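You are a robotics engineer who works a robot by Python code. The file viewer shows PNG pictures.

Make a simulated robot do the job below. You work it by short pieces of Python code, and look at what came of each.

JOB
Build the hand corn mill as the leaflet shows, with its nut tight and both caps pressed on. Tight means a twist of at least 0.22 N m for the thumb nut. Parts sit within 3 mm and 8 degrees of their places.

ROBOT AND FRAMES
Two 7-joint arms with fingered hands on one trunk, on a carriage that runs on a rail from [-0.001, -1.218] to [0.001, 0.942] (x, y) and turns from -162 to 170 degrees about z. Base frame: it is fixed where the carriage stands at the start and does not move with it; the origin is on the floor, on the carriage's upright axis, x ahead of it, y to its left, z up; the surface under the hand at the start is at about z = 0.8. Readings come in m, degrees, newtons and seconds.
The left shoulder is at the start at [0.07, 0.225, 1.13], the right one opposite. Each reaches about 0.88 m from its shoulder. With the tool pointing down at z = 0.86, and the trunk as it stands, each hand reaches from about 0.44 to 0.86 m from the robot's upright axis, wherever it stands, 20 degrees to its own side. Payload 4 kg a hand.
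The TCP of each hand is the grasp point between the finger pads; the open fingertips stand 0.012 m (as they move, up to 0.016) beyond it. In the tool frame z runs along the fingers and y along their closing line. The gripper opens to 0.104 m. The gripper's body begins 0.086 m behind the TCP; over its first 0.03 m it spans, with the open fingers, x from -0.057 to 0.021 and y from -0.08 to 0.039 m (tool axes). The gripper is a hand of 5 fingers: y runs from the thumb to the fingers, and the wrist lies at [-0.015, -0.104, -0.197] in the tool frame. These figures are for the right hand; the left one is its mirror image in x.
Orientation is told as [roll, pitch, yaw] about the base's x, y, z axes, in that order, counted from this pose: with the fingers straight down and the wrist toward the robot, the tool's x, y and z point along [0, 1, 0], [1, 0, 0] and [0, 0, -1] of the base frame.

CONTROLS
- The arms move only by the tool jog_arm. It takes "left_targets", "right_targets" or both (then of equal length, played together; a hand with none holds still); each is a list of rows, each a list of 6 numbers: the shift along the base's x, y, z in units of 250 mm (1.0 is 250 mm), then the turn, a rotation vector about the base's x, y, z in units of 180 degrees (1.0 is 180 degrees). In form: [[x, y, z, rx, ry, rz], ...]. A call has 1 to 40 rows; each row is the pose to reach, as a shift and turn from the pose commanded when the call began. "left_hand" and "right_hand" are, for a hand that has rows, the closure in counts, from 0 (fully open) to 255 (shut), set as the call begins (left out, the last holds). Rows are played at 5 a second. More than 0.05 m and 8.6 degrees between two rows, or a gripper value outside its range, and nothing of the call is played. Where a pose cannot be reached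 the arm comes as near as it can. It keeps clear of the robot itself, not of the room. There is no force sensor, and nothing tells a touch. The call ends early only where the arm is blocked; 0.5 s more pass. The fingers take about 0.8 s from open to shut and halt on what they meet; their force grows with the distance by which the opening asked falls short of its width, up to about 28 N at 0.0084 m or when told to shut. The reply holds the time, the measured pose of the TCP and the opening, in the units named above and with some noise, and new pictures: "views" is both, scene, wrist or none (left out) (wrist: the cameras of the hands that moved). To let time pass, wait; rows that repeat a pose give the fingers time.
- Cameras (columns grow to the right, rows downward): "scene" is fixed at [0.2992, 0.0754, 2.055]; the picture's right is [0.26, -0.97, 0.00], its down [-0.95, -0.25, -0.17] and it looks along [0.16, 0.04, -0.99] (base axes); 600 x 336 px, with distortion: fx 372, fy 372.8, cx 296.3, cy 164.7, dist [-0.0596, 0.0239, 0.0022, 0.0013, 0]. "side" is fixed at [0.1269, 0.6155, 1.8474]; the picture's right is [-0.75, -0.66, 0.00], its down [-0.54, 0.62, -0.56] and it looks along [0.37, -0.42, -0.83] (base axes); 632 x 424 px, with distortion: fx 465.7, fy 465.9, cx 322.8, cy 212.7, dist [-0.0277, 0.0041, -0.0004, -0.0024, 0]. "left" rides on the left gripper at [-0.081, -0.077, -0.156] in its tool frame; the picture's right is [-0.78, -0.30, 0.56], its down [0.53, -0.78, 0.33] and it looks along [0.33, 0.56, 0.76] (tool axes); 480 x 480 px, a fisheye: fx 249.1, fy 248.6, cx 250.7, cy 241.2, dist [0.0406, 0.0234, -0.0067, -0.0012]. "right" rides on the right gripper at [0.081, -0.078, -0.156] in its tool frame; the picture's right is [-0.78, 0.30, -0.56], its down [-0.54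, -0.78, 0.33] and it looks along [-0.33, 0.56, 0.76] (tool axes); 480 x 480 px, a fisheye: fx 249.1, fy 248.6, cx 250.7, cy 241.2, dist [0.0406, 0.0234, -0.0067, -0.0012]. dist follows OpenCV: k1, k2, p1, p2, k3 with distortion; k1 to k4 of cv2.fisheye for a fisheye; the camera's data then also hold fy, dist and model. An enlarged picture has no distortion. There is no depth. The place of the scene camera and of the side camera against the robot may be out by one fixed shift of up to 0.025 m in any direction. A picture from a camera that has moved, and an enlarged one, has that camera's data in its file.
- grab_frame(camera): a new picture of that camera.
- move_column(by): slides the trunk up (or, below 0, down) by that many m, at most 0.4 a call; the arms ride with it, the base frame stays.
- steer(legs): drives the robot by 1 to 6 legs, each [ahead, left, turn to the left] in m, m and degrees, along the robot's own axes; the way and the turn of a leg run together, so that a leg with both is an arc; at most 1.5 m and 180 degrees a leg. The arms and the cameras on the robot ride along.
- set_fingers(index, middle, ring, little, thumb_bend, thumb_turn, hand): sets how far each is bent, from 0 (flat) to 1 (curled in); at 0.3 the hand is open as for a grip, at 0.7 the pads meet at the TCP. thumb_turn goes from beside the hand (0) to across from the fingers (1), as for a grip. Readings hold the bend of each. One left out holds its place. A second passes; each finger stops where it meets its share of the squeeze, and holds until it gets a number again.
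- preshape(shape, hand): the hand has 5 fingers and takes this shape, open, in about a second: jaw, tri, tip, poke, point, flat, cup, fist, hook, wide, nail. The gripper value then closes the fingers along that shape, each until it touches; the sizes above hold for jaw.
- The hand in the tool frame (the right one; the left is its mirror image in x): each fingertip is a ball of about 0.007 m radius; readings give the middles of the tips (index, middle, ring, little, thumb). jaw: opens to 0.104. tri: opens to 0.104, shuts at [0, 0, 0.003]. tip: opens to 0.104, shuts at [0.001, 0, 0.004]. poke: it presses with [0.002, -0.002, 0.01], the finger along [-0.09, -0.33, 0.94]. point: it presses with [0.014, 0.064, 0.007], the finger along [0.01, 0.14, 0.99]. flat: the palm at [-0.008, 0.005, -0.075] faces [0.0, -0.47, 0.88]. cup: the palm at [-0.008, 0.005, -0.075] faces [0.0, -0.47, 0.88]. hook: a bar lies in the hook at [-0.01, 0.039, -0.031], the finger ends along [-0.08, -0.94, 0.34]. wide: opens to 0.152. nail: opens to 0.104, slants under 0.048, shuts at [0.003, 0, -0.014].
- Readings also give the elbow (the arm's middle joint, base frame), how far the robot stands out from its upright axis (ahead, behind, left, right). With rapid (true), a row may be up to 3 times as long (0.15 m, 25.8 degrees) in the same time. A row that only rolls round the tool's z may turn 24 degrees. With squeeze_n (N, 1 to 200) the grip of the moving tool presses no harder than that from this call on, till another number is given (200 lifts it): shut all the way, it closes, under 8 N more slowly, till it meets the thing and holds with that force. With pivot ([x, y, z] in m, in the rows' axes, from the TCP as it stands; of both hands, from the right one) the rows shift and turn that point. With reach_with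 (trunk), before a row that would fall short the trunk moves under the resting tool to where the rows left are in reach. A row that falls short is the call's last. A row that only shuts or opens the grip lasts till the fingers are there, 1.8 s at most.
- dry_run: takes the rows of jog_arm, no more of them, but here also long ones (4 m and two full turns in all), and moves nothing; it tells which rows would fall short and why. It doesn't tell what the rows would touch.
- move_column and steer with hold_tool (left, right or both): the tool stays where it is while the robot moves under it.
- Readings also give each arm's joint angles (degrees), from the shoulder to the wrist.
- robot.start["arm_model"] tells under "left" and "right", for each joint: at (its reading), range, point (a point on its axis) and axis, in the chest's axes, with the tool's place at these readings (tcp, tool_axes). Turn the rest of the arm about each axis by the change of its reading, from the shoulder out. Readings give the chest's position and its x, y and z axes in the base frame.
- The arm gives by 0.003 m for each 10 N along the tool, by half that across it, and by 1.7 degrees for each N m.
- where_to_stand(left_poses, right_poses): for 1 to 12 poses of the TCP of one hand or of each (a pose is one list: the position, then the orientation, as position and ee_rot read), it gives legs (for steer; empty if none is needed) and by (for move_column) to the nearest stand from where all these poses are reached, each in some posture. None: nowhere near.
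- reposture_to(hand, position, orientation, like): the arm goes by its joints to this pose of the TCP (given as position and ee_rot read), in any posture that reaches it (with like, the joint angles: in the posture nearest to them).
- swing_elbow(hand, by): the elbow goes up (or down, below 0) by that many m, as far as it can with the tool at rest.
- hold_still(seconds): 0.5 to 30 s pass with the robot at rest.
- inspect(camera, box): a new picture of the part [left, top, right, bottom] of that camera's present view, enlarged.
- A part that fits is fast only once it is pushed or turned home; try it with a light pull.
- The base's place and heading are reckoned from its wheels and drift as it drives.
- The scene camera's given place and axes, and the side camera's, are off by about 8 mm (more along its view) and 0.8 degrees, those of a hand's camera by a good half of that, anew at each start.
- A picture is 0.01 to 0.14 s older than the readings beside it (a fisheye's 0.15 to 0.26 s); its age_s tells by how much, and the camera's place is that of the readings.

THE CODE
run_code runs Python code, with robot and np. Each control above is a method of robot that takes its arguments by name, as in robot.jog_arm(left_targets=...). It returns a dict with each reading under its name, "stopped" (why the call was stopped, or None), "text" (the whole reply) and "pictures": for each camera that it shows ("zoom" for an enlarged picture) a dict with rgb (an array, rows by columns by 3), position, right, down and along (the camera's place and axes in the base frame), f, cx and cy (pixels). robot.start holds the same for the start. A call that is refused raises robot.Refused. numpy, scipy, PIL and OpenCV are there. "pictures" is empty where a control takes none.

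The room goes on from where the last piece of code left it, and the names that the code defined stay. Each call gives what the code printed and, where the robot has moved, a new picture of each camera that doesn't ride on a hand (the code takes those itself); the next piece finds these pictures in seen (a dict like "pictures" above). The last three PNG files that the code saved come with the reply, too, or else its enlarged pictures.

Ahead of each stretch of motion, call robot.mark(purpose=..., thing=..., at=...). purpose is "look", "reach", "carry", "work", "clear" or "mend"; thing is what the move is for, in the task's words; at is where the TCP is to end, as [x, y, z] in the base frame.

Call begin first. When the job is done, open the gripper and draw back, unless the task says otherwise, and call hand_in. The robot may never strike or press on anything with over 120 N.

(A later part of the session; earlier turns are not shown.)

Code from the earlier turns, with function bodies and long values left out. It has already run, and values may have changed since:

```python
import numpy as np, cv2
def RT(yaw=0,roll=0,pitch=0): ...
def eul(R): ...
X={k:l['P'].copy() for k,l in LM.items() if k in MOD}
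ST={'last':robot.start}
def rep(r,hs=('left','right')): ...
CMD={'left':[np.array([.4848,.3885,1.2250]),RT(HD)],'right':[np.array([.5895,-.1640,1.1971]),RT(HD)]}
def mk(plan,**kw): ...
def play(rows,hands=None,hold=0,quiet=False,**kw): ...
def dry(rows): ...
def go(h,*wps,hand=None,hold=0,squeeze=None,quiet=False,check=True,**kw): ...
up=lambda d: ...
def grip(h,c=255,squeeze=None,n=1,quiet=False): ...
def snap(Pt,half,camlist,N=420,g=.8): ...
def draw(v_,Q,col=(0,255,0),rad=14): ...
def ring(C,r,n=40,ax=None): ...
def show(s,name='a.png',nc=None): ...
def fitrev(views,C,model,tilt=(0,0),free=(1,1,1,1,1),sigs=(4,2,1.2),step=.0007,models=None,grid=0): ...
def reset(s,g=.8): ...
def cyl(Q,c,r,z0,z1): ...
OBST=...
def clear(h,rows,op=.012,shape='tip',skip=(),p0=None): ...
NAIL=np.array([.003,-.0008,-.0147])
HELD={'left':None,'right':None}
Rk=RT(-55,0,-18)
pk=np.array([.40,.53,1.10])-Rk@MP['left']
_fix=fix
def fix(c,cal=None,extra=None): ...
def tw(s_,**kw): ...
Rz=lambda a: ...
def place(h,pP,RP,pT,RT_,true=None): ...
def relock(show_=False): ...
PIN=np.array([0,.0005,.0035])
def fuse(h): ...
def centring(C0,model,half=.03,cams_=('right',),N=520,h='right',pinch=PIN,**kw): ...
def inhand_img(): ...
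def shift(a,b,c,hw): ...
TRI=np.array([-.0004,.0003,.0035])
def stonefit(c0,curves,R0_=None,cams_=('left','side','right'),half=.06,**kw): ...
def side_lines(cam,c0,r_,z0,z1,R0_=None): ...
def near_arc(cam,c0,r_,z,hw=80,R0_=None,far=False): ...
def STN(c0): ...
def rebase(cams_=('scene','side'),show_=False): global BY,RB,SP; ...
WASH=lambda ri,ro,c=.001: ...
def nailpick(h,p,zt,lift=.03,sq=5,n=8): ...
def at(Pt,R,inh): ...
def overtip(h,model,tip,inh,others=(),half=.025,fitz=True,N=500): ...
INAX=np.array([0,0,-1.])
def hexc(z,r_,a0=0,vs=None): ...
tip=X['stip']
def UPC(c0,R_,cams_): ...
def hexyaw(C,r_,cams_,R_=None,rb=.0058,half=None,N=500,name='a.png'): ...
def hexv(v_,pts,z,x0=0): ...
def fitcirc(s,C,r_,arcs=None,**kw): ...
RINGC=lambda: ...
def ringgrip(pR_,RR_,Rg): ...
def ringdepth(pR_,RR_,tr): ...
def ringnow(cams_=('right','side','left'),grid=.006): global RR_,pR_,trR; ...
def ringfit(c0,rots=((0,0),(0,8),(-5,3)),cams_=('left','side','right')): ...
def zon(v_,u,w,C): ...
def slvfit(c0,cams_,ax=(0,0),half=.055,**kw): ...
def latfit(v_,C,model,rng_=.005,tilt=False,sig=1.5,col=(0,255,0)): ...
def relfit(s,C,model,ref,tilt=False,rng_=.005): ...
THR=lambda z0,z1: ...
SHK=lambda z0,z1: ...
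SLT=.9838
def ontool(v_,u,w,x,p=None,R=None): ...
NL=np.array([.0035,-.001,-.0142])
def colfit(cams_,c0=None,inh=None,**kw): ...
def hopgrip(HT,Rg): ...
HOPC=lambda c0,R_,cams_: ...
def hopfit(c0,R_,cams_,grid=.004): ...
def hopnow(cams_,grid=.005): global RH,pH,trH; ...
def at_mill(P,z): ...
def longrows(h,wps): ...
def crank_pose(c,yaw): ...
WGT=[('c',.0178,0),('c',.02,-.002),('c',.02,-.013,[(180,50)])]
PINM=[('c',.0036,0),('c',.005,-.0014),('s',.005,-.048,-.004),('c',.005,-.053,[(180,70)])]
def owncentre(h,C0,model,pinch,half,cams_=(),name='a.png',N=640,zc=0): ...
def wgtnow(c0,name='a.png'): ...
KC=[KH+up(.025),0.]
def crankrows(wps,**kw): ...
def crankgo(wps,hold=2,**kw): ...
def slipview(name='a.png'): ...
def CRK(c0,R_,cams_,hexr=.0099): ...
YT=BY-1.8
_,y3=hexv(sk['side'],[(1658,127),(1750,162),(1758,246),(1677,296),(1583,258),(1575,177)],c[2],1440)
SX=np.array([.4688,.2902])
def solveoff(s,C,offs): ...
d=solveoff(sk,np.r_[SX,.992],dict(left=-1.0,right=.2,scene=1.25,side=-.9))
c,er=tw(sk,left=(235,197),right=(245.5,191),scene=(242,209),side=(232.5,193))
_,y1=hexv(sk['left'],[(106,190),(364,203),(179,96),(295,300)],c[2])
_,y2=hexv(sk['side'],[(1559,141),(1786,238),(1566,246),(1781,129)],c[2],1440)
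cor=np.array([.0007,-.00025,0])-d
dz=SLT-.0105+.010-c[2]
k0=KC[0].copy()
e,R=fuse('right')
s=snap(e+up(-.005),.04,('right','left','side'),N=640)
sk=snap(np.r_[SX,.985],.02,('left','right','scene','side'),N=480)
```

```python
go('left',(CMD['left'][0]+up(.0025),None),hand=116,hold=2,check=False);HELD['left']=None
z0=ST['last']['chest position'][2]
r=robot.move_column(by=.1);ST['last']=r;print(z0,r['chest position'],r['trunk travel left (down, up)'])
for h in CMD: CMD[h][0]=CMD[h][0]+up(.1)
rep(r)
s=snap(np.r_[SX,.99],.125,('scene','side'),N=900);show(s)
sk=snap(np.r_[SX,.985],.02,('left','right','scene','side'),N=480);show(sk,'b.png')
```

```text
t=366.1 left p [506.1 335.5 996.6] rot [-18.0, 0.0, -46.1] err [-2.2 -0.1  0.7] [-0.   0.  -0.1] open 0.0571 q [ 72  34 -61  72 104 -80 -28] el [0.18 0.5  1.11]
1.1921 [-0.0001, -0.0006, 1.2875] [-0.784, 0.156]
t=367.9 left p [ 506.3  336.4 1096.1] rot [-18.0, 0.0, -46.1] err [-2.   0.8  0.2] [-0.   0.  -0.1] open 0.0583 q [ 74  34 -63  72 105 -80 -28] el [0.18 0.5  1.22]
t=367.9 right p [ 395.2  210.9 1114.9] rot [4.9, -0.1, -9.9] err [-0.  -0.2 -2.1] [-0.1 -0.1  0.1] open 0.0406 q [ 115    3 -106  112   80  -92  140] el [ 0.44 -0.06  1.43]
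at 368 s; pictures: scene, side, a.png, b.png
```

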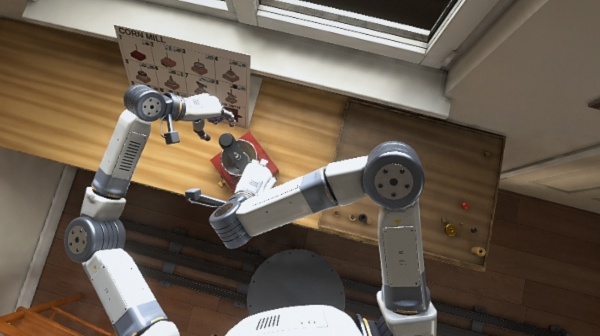

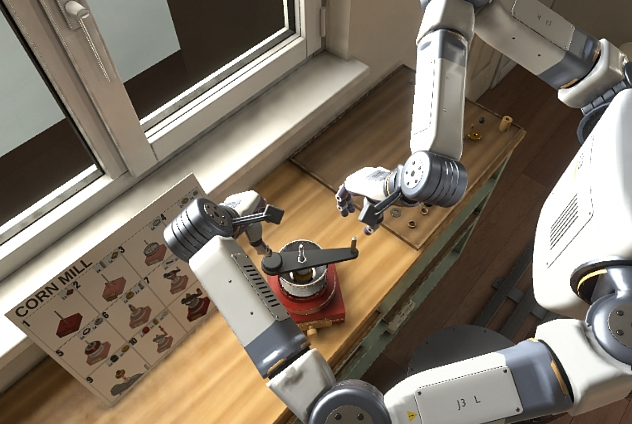

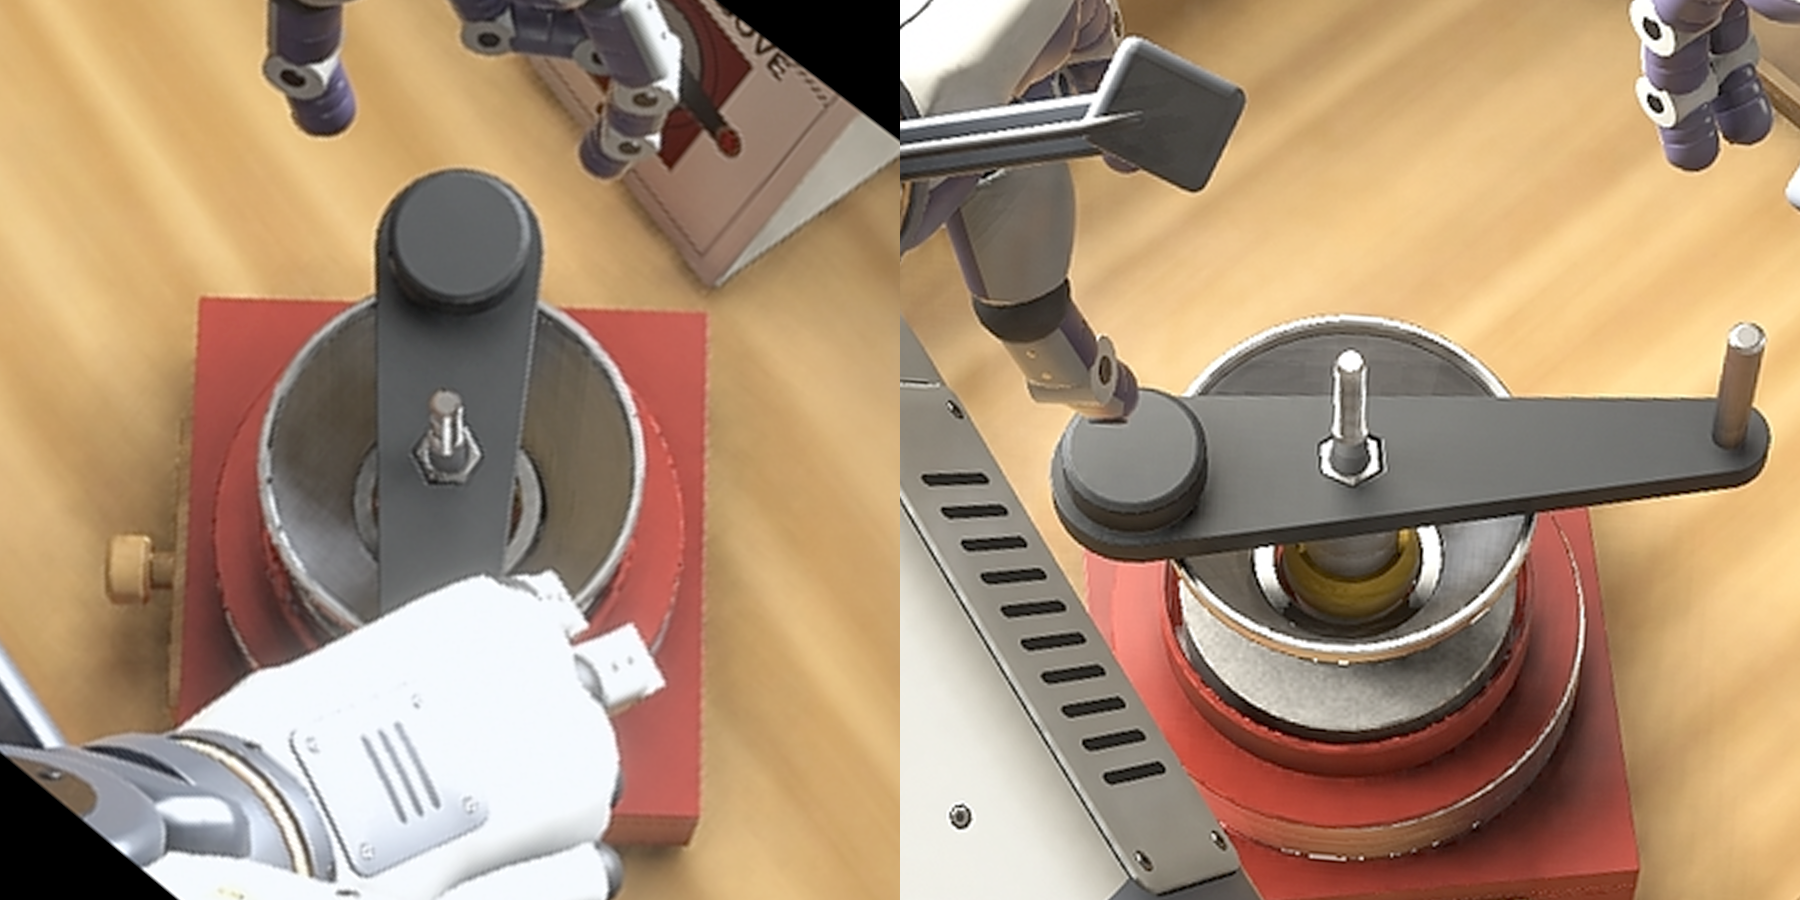

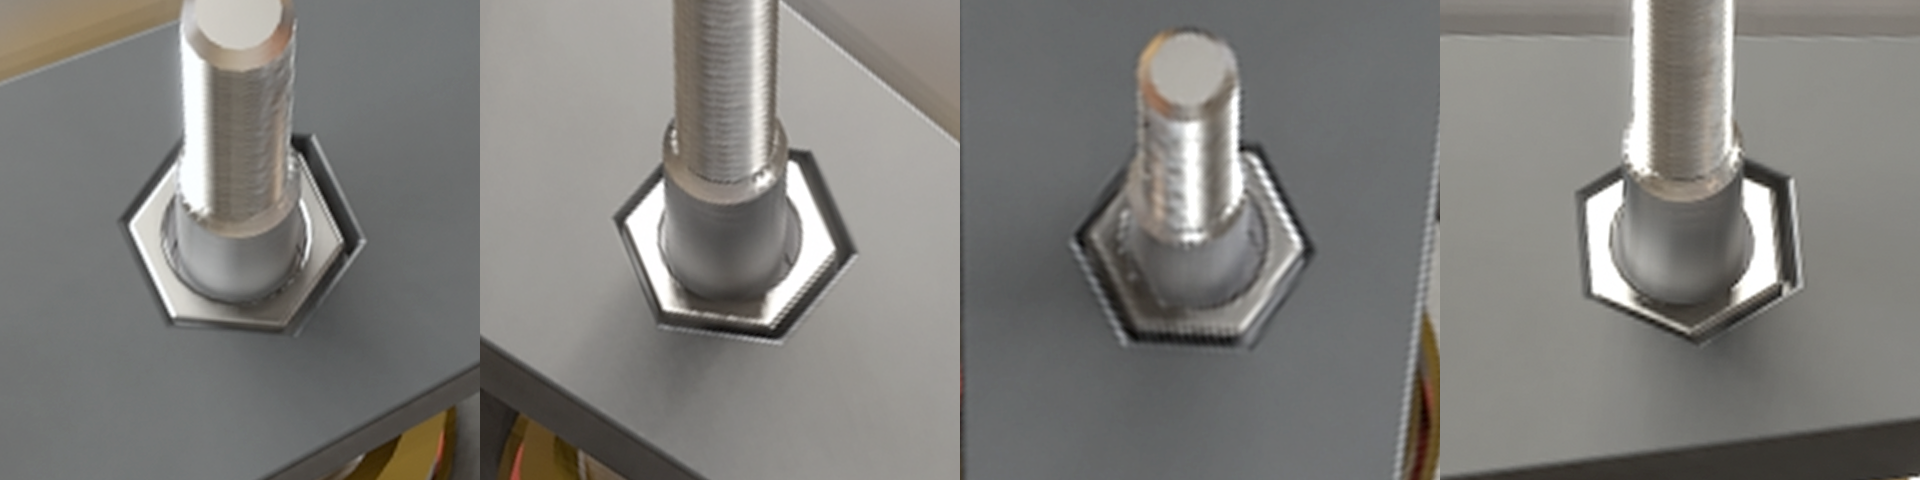

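```python
import inspect
s=snap(np.array([0.46,0.28,0.99]),.13,('scene','side'),N=800);show(s,'a.png')
s2=snap(np.array([0.44,-0.27,0.81]),.28,('scene','side'),N=950);show(s2,'b.png')
```

```text
at 368 s; pictures: a.png, b.png
```

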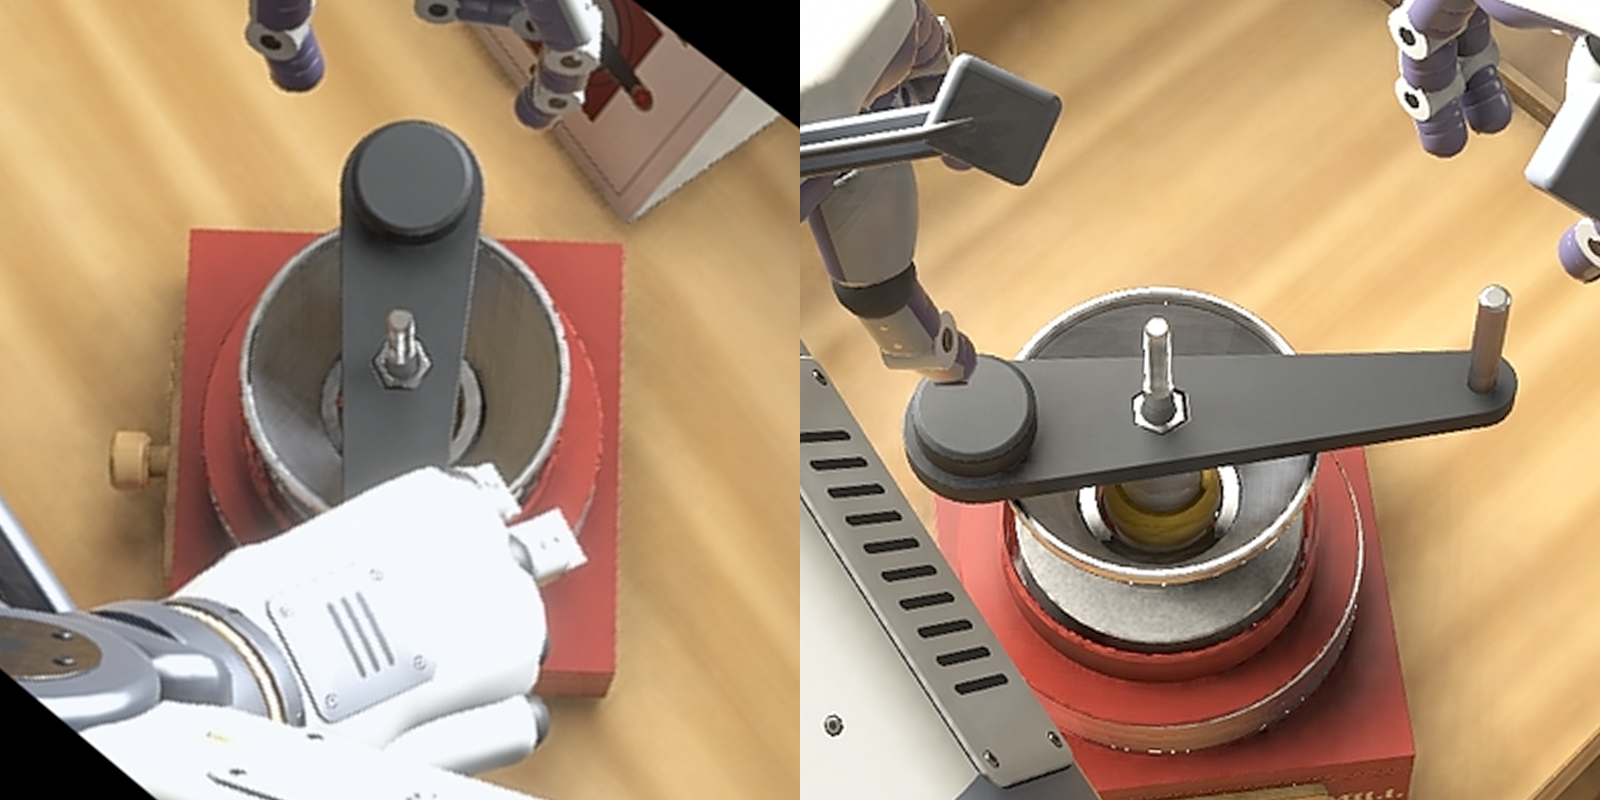

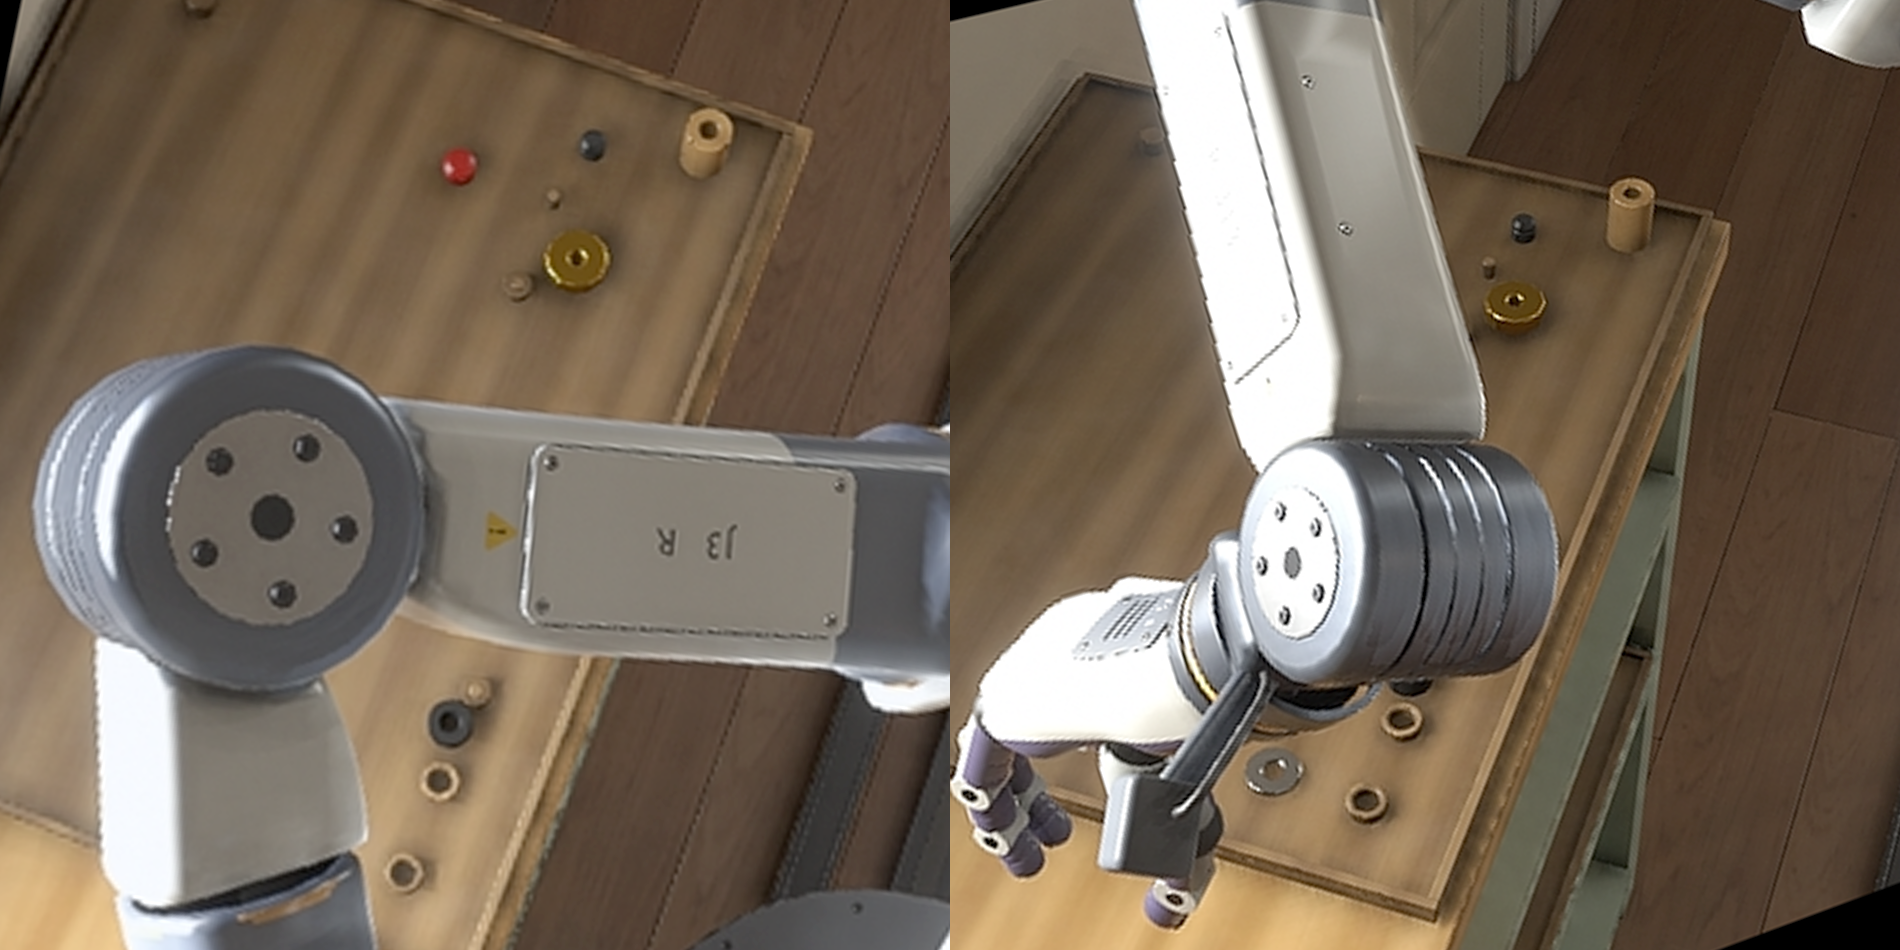

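```python
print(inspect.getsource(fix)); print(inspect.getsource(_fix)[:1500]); print(PINM, WGT, INAX, NL, NAIL, PIN, TRI)
fuse('right');fuse('left')
s=snap(np.array([0.402,0.209,1.012]),.045,('side','right','left'),N=600);show(s,'a.png')
s3=snap(np.array([0.468,0.29,1.012]),.045,('scene','side','right','left'),N=480);show(s3,'b.png')
```

```text
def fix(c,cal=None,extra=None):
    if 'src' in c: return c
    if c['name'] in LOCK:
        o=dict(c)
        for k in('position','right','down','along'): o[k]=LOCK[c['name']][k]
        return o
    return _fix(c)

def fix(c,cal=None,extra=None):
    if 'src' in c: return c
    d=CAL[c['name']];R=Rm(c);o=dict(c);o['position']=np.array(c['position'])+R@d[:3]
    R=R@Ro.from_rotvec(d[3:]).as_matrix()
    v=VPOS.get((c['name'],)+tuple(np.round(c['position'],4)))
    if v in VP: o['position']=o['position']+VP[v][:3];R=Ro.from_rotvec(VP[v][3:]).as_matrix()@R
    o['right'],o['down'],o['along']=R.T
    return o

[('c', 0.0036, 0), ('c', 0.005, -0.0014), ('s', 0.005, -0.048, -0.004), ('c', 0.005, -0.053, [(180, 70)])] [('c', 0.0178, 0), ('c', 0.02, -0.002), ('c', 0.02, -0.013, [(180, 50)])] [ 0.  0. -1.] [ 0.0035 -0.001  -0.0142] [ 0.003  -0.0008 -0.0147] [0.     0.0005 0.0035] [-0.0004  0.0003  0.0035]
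at 368 s; pictures: a.png, b.png
```

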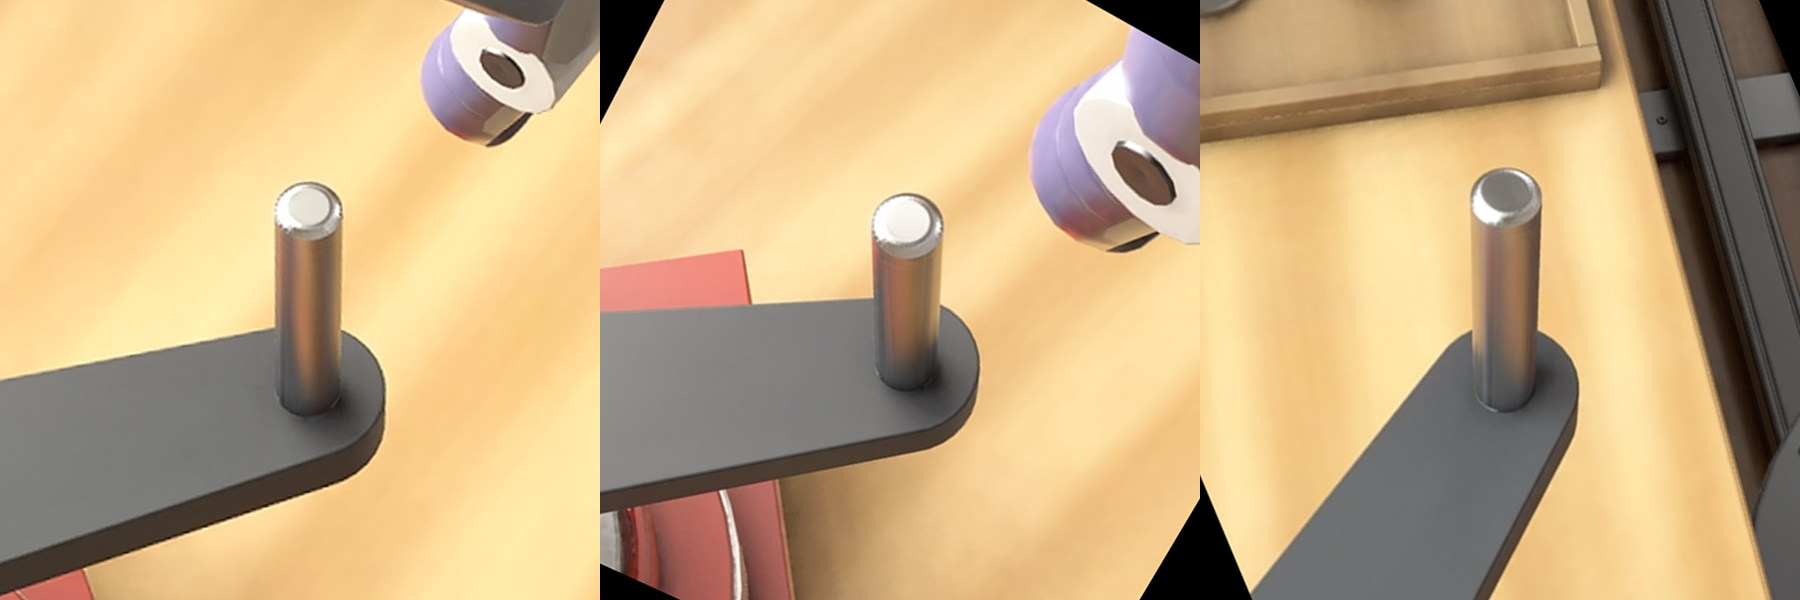

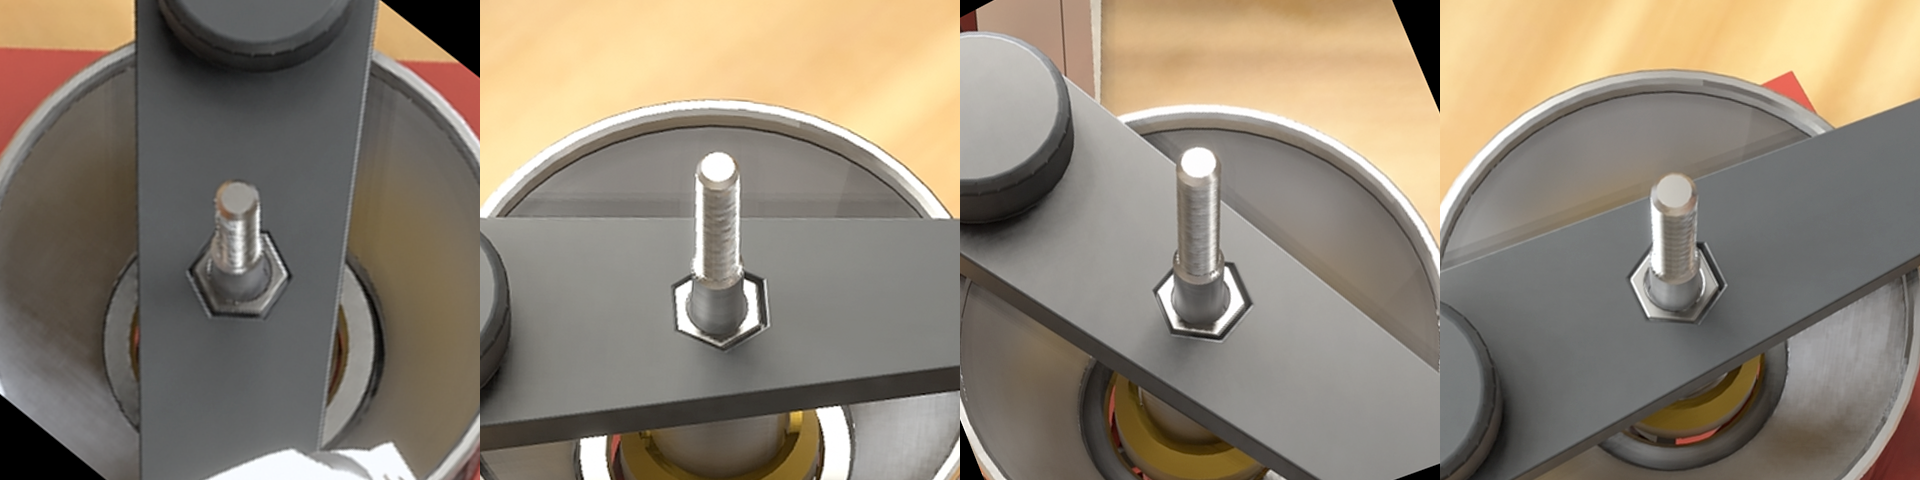

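```python
P,err=tw(s,side=(308,206),right=(308,219),left=(307,192));print(P,err)
Cp,ax=fitrev(s,P,PINM,free=(1,1,1,0,0),sigs=(3,1.5));print(Cp,ax)
print(tw(s3,scene=(238,197),side=(237,165),right=(238,161),left=(234,190)))
X['pin']=Cp.copy();d=Cp[:2]-SX[:2];print(np.linalg.norm(d),np.degrees(np.arctan2(d[1],d[0])))
CU=d/np.linalg.norm(d);WC=np.array(SX[:2])-CU*.0605
def crank_obst(Q):
    r=Q[:,:2]-SX[:2];u=r@CU;v=r@np.array([-CU[1],CU[0]]);uu=np.clip(u,-.0605,.1054);rad=np.interp(uu,[-.0605,.1054],[.024,.012])
    dr=np.hypot(u-uu,v)-rad;dz=np.maximum(.976-Q[:,2],Q[:,2]-.984)
    return np.where((dr<0)&(dz<0),np.maximum(dr,dz),np.hypot(np.maximum(dr,0),np.maximum(dz,0)))
OBST['crank']=crank_obst;OBST['weight']=lambda Q:cyl(Q,WC,.0205,.984,.998);OBST['pin']=lambda Q:cyl(Q,X['pin'],.005,.984,X['pin'][2])
for k in('peg_sleeve',): pass
s1=snap(X['wash1'],.04,('side',),N=600);C,_=fitrev(s1,X['wash1'],WASH(.00525,.015),free=(1,1,0,0,0));print(C);show(s1)
```

```text
[0.4011 0.2082 1.0391] [0.0001, 0.0005, 0.0004]
[0.401  0.2084 1.0393] [0. 0. 1.]
(array([0.4684, 0.2906, 1.0399]), [0.0002, 0.0002, 0.0004, 0.0005])
0.10627351107334648 -129.64518077738427
[ 0.4459 -0.0438  0.8106]
at 368 s; pictures: a.png
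```

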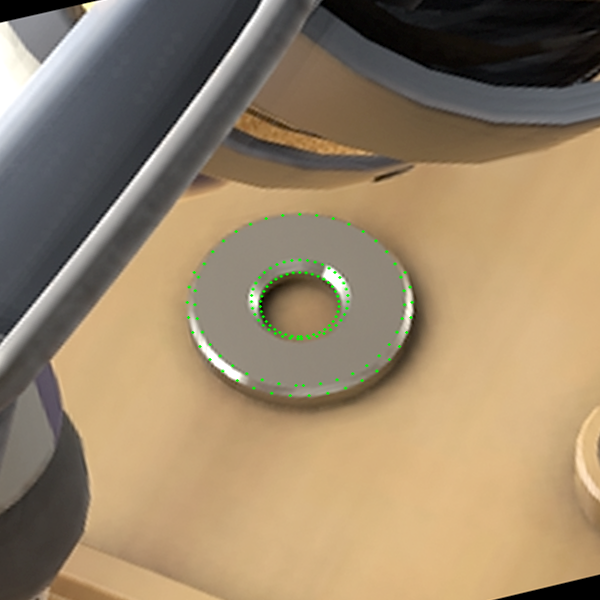

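```python
g=globals();names=[k for k in g if not k.startswith('__')]
out=[]
for k in names:
    v=g[k]
    if isinstance(v,(float,np.floating)): out.append((k,round(float(v),4)))
    elif isinstance(v,np.ndarray) and v.shape==(3,): out.append((k,np.round(v,4).tolist()))
    elif isinstance(v,np.ndarray) and v.shape==(3,3) and abs(np.linalg.det(v)-1)<1e-3: out.append((k,'R',np.round(eul(v),1).tolist()))
print(out)
import linecache,sys
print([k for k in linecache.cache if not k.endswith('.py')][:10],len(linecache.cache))
```

```text
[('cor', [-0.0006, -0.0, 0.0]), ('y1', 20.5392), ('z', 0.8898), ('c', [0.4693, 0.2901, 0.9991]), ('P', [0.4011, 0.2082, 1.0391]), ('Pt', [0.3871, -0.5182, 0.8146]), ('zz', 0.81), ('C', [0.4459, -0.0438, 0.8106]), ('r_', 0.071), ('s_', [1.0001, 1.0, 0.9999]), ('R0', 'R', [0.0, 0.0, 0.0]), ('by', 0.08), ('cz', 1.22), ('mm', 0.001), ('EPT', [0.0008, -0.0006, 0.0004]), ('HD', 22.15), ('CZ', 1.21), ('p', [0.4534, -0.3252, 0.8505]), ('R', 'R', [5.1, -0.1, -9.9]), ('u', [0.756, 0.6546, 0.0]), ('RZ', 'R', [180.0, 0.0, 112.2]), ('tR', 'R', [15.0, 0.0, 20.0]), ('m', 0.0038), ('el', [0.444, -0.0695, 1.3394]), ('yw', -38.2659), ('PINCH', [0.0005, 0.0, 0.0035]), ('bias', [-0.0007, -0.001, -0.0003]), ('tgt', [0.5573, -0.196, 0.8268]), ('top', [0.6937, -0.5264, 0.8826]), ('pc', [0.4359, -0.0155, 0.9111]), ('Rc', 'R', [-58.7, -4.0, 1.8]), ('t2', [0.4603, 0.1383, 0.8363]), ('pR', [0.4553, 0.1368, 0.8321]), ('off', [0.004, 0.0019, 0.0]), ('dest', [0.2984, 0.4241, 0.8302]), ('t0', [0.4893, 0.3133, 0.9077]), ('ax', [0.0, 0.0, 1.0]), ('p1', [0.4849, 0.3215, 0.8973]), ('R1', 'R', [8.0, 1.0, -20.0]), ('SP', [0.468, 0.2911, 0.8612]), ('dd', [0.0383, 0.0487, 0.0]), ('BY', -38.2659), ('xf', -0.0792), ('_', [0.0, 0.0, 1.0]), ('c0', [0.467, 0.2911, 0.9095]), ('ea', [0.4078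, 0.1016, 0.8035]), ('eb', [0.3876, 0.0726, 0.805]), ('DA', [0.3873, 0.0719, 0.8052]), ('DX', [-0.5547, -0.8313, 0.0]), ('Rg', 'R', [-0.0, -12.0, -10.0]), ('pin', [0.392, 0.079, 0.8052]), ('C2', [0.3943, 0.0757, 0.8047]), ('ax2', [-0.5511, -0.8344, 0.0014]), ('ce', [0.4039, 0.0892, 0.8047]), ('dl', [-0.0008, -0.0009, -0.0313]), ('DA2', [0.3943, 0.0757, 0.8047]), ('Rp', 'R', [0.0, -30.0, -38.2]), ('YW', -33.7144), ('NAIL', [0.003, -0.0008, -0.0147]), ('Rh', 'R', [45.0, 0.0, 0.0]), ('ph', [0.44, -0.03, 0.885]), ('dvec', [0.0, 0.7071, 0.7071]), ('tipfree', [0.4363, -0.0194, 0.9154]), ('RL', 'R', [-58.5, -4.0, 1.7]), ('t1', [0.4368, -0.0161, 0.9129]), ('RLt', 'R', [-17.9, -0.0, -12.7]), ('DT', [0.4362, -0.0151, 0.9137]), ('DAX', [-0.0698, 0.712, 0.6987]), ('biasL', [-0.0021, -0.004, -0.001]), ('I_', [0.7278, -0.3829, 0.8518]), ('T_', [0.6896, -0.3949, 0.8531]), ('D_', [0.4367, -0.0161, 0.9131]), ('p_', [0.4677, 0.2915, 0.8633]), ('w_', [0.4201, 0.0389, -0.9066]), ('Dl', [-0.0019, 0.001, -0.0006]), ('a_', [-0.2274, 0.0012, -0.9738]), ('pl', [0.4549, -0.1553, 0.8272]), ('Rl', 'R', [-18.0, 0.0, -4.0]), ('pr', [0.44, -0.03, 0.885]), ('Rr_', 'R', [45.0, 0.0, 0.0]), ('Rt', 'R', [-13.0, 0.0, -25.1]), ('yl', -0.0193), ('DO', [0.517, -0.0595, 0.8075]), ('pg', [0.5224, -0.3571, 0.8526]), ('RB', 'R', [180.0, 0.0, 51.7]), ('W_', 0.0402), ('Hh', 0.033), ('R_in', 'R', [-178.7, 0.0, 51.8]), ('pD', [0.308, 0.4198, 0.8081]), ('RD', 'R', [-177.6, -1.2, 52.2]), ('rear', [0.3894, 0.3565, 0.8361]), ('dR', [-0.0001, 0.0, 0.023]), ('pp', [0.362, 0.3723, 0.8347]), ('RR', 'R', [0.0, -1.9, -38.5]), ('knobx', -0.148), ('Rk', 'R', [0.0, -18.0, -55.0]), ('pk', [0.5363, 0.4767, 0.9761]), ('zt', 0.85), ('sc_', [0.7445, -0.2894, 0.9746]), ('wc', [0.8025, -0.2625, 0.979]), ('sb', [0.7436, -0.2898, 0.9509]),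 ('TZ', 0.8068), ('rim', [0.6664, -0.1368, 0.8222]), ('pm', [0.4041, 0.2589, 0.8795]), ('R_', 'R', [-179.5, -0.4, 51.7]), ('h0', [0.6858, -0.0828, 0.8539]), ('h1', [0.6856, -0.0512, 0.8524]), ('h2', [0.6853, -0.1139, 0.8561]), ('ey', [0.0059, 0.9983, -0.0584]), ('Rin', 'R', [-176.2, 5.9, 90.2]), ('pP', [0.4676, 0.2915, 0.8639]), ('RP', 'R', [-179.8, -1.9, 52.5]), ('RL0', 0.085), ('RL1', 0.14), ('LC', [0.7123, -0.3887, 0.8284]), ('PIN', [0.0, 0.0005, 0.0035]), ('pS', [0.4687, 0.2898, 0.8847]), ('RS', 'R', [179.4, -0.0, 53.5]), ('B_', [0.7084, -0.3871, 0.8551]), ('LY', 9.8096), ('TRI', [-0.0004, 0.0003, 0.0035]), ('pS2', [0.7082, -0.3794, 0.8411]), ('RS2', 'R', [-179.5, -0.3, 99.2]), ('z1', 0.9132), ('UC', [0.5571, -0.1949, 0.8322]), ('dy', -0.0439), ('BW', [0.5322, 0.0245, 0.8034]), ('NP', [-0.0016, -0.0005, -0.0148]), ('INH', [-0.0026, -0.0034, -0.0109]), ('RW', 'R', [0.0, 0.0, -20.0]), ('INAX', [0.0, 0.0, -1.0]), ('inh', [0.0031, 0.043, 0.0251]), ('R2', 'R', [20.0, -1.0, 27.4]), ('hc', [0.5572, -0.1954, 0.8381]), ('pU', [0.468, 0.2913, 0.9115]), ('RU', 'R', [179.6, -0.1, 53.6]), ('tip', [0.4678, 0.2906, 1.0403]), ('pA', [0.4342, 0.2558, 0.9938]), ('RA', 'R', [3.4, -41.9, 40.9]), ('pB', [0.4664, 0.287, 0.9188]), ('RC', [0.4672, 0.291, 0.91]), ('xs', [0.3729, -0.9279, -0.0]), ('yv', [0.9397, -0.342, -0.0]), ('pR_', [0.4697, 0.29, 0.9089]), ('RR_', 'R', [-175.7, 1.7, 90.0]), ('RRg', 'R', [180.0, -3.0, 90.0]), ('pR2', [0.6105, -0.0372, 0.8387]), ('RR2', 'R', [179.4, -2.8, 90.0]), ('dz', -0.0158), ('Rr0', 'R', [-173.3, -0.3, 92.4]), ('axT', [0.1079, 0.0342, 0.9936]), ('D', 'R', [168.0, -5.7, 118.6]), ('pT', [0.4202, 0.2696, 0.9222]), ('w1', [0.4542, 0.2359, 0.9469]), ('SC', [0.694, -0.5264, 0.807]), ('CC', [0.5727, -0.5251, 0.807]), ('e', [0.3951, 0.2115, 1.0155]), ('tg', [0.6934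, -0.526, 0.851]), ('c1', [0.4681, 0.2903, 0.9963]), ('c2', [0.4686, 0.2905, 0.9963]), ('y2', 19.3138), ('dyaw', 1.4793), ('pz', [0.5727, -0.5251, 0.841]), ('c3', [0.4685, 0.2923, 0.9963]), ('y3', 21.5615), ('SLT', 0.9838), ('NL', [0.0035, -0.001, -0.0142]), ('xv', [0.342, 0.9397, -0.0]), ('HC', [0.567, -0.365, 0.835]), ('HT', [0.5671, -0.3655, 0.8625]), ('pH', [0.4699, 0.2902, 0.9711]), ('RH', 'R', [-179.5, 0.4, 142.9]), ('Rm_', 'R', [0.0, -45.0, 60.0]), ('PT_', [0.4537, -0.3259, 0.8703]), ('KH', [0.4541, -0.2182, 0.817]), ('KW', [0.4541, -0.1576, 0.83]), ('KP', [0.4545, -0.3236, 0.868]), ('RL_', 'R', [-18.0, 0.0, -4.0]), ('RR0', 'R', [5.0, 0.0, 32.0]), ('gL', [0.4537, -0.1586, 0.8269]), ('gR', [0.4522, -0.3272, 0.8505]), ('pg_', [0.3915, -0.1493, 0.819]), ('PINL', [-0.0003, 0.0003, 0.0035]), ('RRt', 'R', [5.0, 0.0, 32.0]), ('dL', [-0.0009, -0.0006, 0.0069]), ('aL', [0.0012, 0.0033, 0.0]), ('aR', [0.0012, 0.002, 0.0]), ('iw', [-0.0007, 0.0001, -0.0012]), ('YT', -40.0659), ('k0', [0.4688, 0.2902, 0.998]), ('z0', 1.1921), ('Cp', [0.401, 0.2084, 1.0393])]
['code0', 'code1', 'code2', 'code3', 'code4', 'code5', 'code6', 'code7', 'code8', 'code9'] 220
at 368 s; pictures: none, as the robot has not moved
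```

```python
W1=np.array([.4459,-.0438,.8106]);Rg=RT(20);NP=np.array([.0016,-.0005,-.0148]);STW=WASH(.00525,.015)
pg=W1-Rg@NP*[1,1,0];pg[2]=.7974
wr=[((.47,.12,1.07),RT(0,3)),((.505,.0,.96),RT(15,0)),(pg+up(.075),Rg),(pg+up(.021),Rg)]
wl=[((.535,.43,1.08),RT(-50,0,-18)),(pk+up(.03),Rk),(pk,Rk)]
rows=mk({'right':wr,'left':wl},vend=.005,blend=.008);ok=dry(rows)
m=min(clear('right',rows,.06,'nail'),clear('left',rows,.058,'tip'));print(ok,m,len(rows['right']))
```

```text
clear mm: {'table': (15, 16.0, [0, 35, -4]), 'tray': (8, 16.0, [0, 35, -4]), 'trayrim': (28, 16.0, [2, 42, -13])} rows 16
clear mm: {} rows 16
True 0.008600000000000059 16
at 368 s; pictures: scene, side
```

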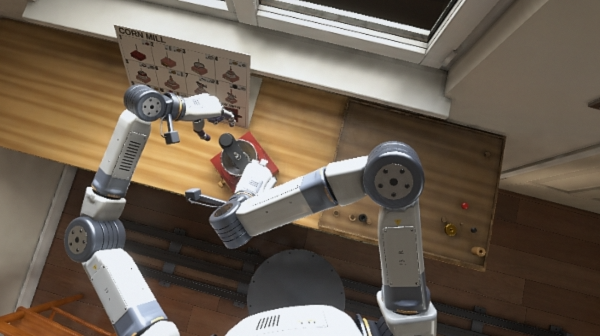

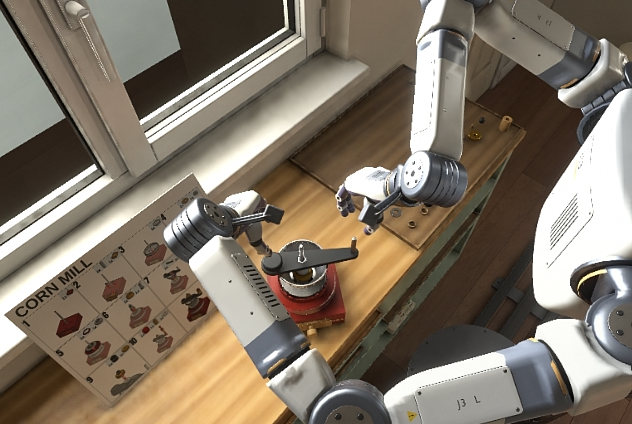

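```python
robot.mark(purpose='reach',thing='steel washer',at=pg.tolist())
r=robot.preshape(shape='nail',hand='right');ST['last']=r
play(rows,{'right':157},hold=2);ft=ST['last']['right_fingertips'];print(ft)
NPm=(np.array(ft[0])+ft[4])/2
d=centring(W1,STW,half=.04,cams_=('right','side','scene'),h='right',pinch=NPm)
```

```text
t=372.6 right p [445.8 -46.8 816.3] rot [-0.1, 0.2, 19.9] err [-1.1 -1.7 -2.1] [-0.2  0.2 -0.1] open 0.0412 q [  68   52 -125  123    3  -66  111] el [ 0.44 -0.35  1.2 ]
t=372.6 left p [536.3 475.7 976.2] rot [-0.1, -18.1, -54.9] err [-0.  -1.   0.1] [-0.1  0.   0.1] open 0.0583 q [ 62  33 -51  43 113 -76 -83] el [0.16 0.49 1.16]
[[0.0005, 0.0268, -0.014], [-0.009, -0.0047, -0.047], [-0.0254, -0.0069, -0.0554], [-0.0365, -0.0078, -0.0608], [0.0006, -0.0268, -0.0154]]
part-model [ 0.8 -0.7  0. ] | part from pinch: left 0.8 ahead 2.1 top above pinch -20.7 | err [-1.8 -1.4 -1.8]
at 373 s; pictures: scene, side, a.png
```

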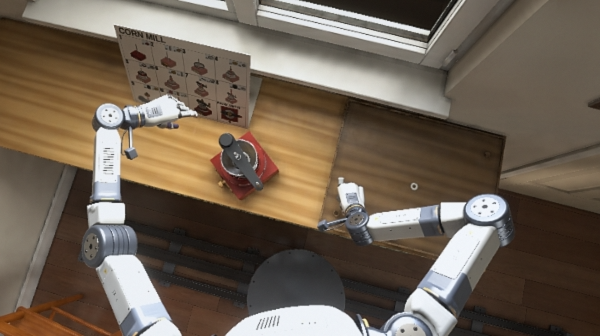

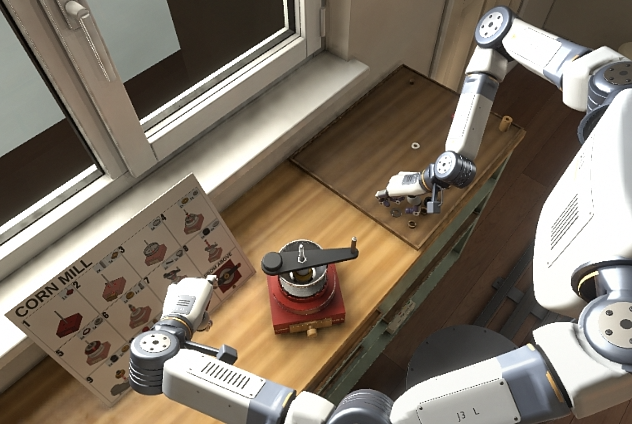

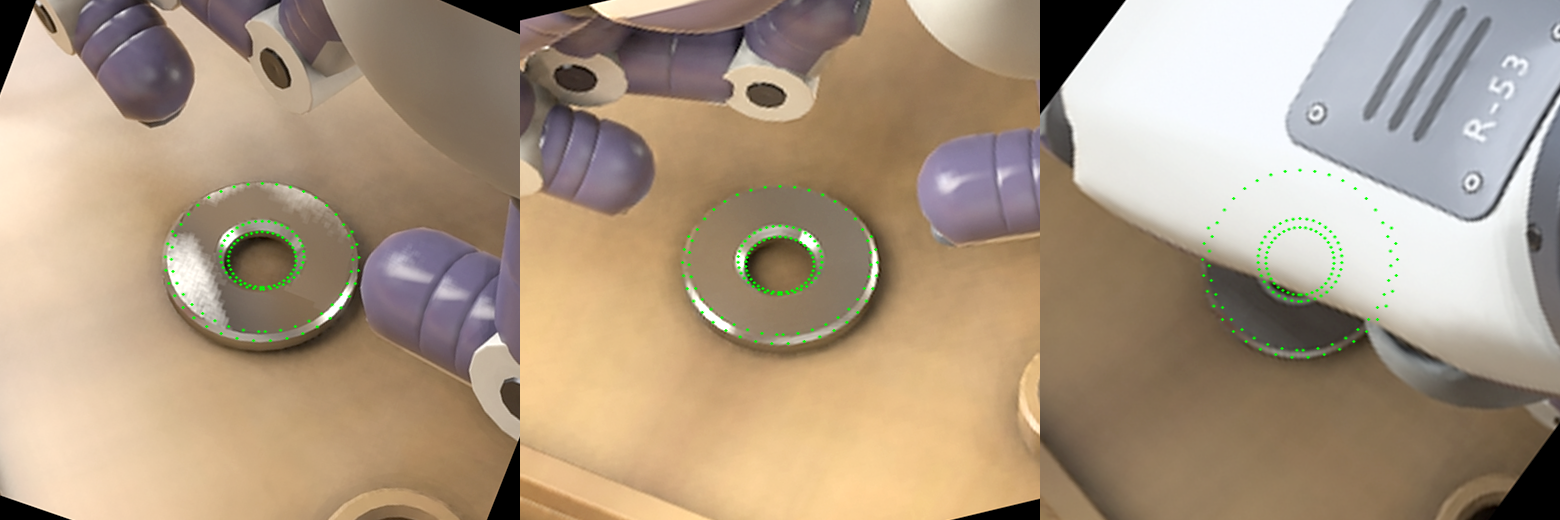

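```python
p,R=CMD['right'];yv=R[:,1]*[1,1,0];xv=np.cross(up(1.),yv)
pgp=nailpick('right',p+yv*.0018,.7982)
e,R=fuse('right');c0=W1+(e-pgp)
s=snap(c0,.03,['right','side'],N=600)
C,ax=fitrev(s,c0,STW,free=(1,1,1,1,1),sigs=(4,2,1.2),step=.0006,grid=.003);print(R.T@(C-e)*1e3,ax);show(s)
```

```text
t=373.7 right p [449.3 -44.8 800.8] rot [0.0, 0.1, 19.8] err [ 0.7 -0.3  2.6] [-0.   0.1 -0.2] open 0.0411 q [  66   51 -124  120    2  -64  112] el [ 0.43 -0.34  1.18]
t=375.8 right p [447.7 -43.3 799.8] rot [0.1, 0.1, 19.9] err [-0.9  1.2  1.6] [ 0.1  0.1 -0.1] open 0.0247 q [  66   51 -124  120    2  -64  112] el [ 0.43 -0.34  1.18]
  tips [0.0018, 0.0188, -0.0139] [0.0022, -0.0214, -0.0142] [0.72, 0.98, 1.0, 1.0, 0.5, 1.0]
t=377.0 right p [450.2 -42.4 825.2] rot [-0.1, 0.1, 19.9] err [ 1.6  2.1 -3. ] [-0.1  0.1 -0.1] open 0.0228 q [  69   53 -123  124    5  -66  109] el [ 0.43 -0.35  1.2 ]
[[0.0017, 0.0183, -0.0139], [0.0022, -0.0214, -0.0142]]
[ 1.6171  0.4766 -7.607 ] [0.0694 0.0073 0.9976]
at 377 s; pictures: scene, side, a.png
```

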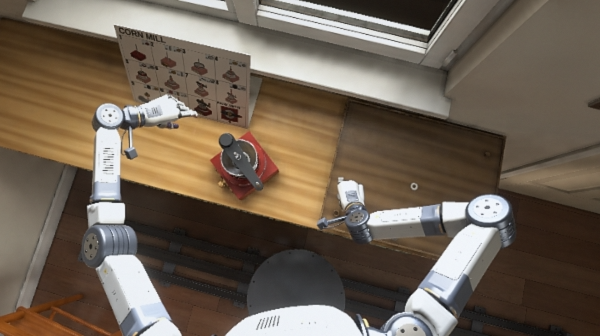

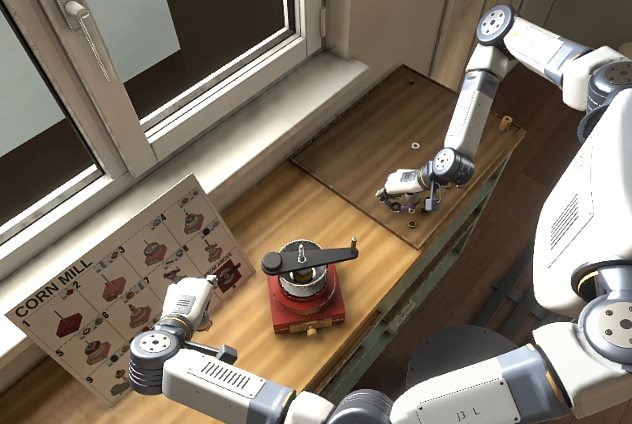

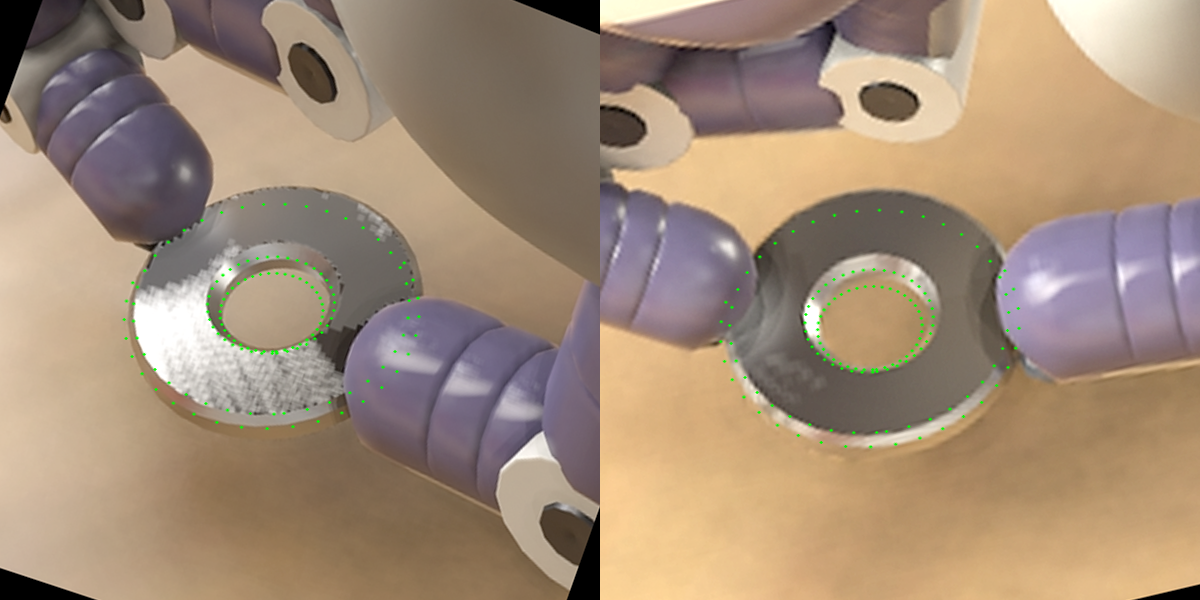

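```python
reset(s)
c1,er=tw(s,right=(275,296),side=(272,305));print(R.T@(c1-e)*1e3,er)
C,ax=fitrev(s,e+R@np.array([.0016,.0003,-.0102]),STW,free=(1,1,1,1,1),sigs=(2,1.2),step=.0004);print(R.T@(C-e)*1e3,ax,R.T@ax);show(s)
RL0,RL1=.143,.175;relock()
s2=snap(tip+up(-.02),.04,['left','side','scene'],N=500)
for v_ in s2.values(): draw(v_,ring(tip,.0028,14),(255,0,0))
show(s2,'b.png')
```

```text
[ 1.1833  0.112  -9.2206] [0.0003, 0.0003]
[ 2.2607 -0.3602 -9.9028] [-0.0825  0.1606  0.9836] [ 0.1791 -0.0264 -0.9835]
left relock [0.53 1.59 2.1 ] [0.396  0.5312 1.1054]
at 377 s; pictures: a.png, b.png
```

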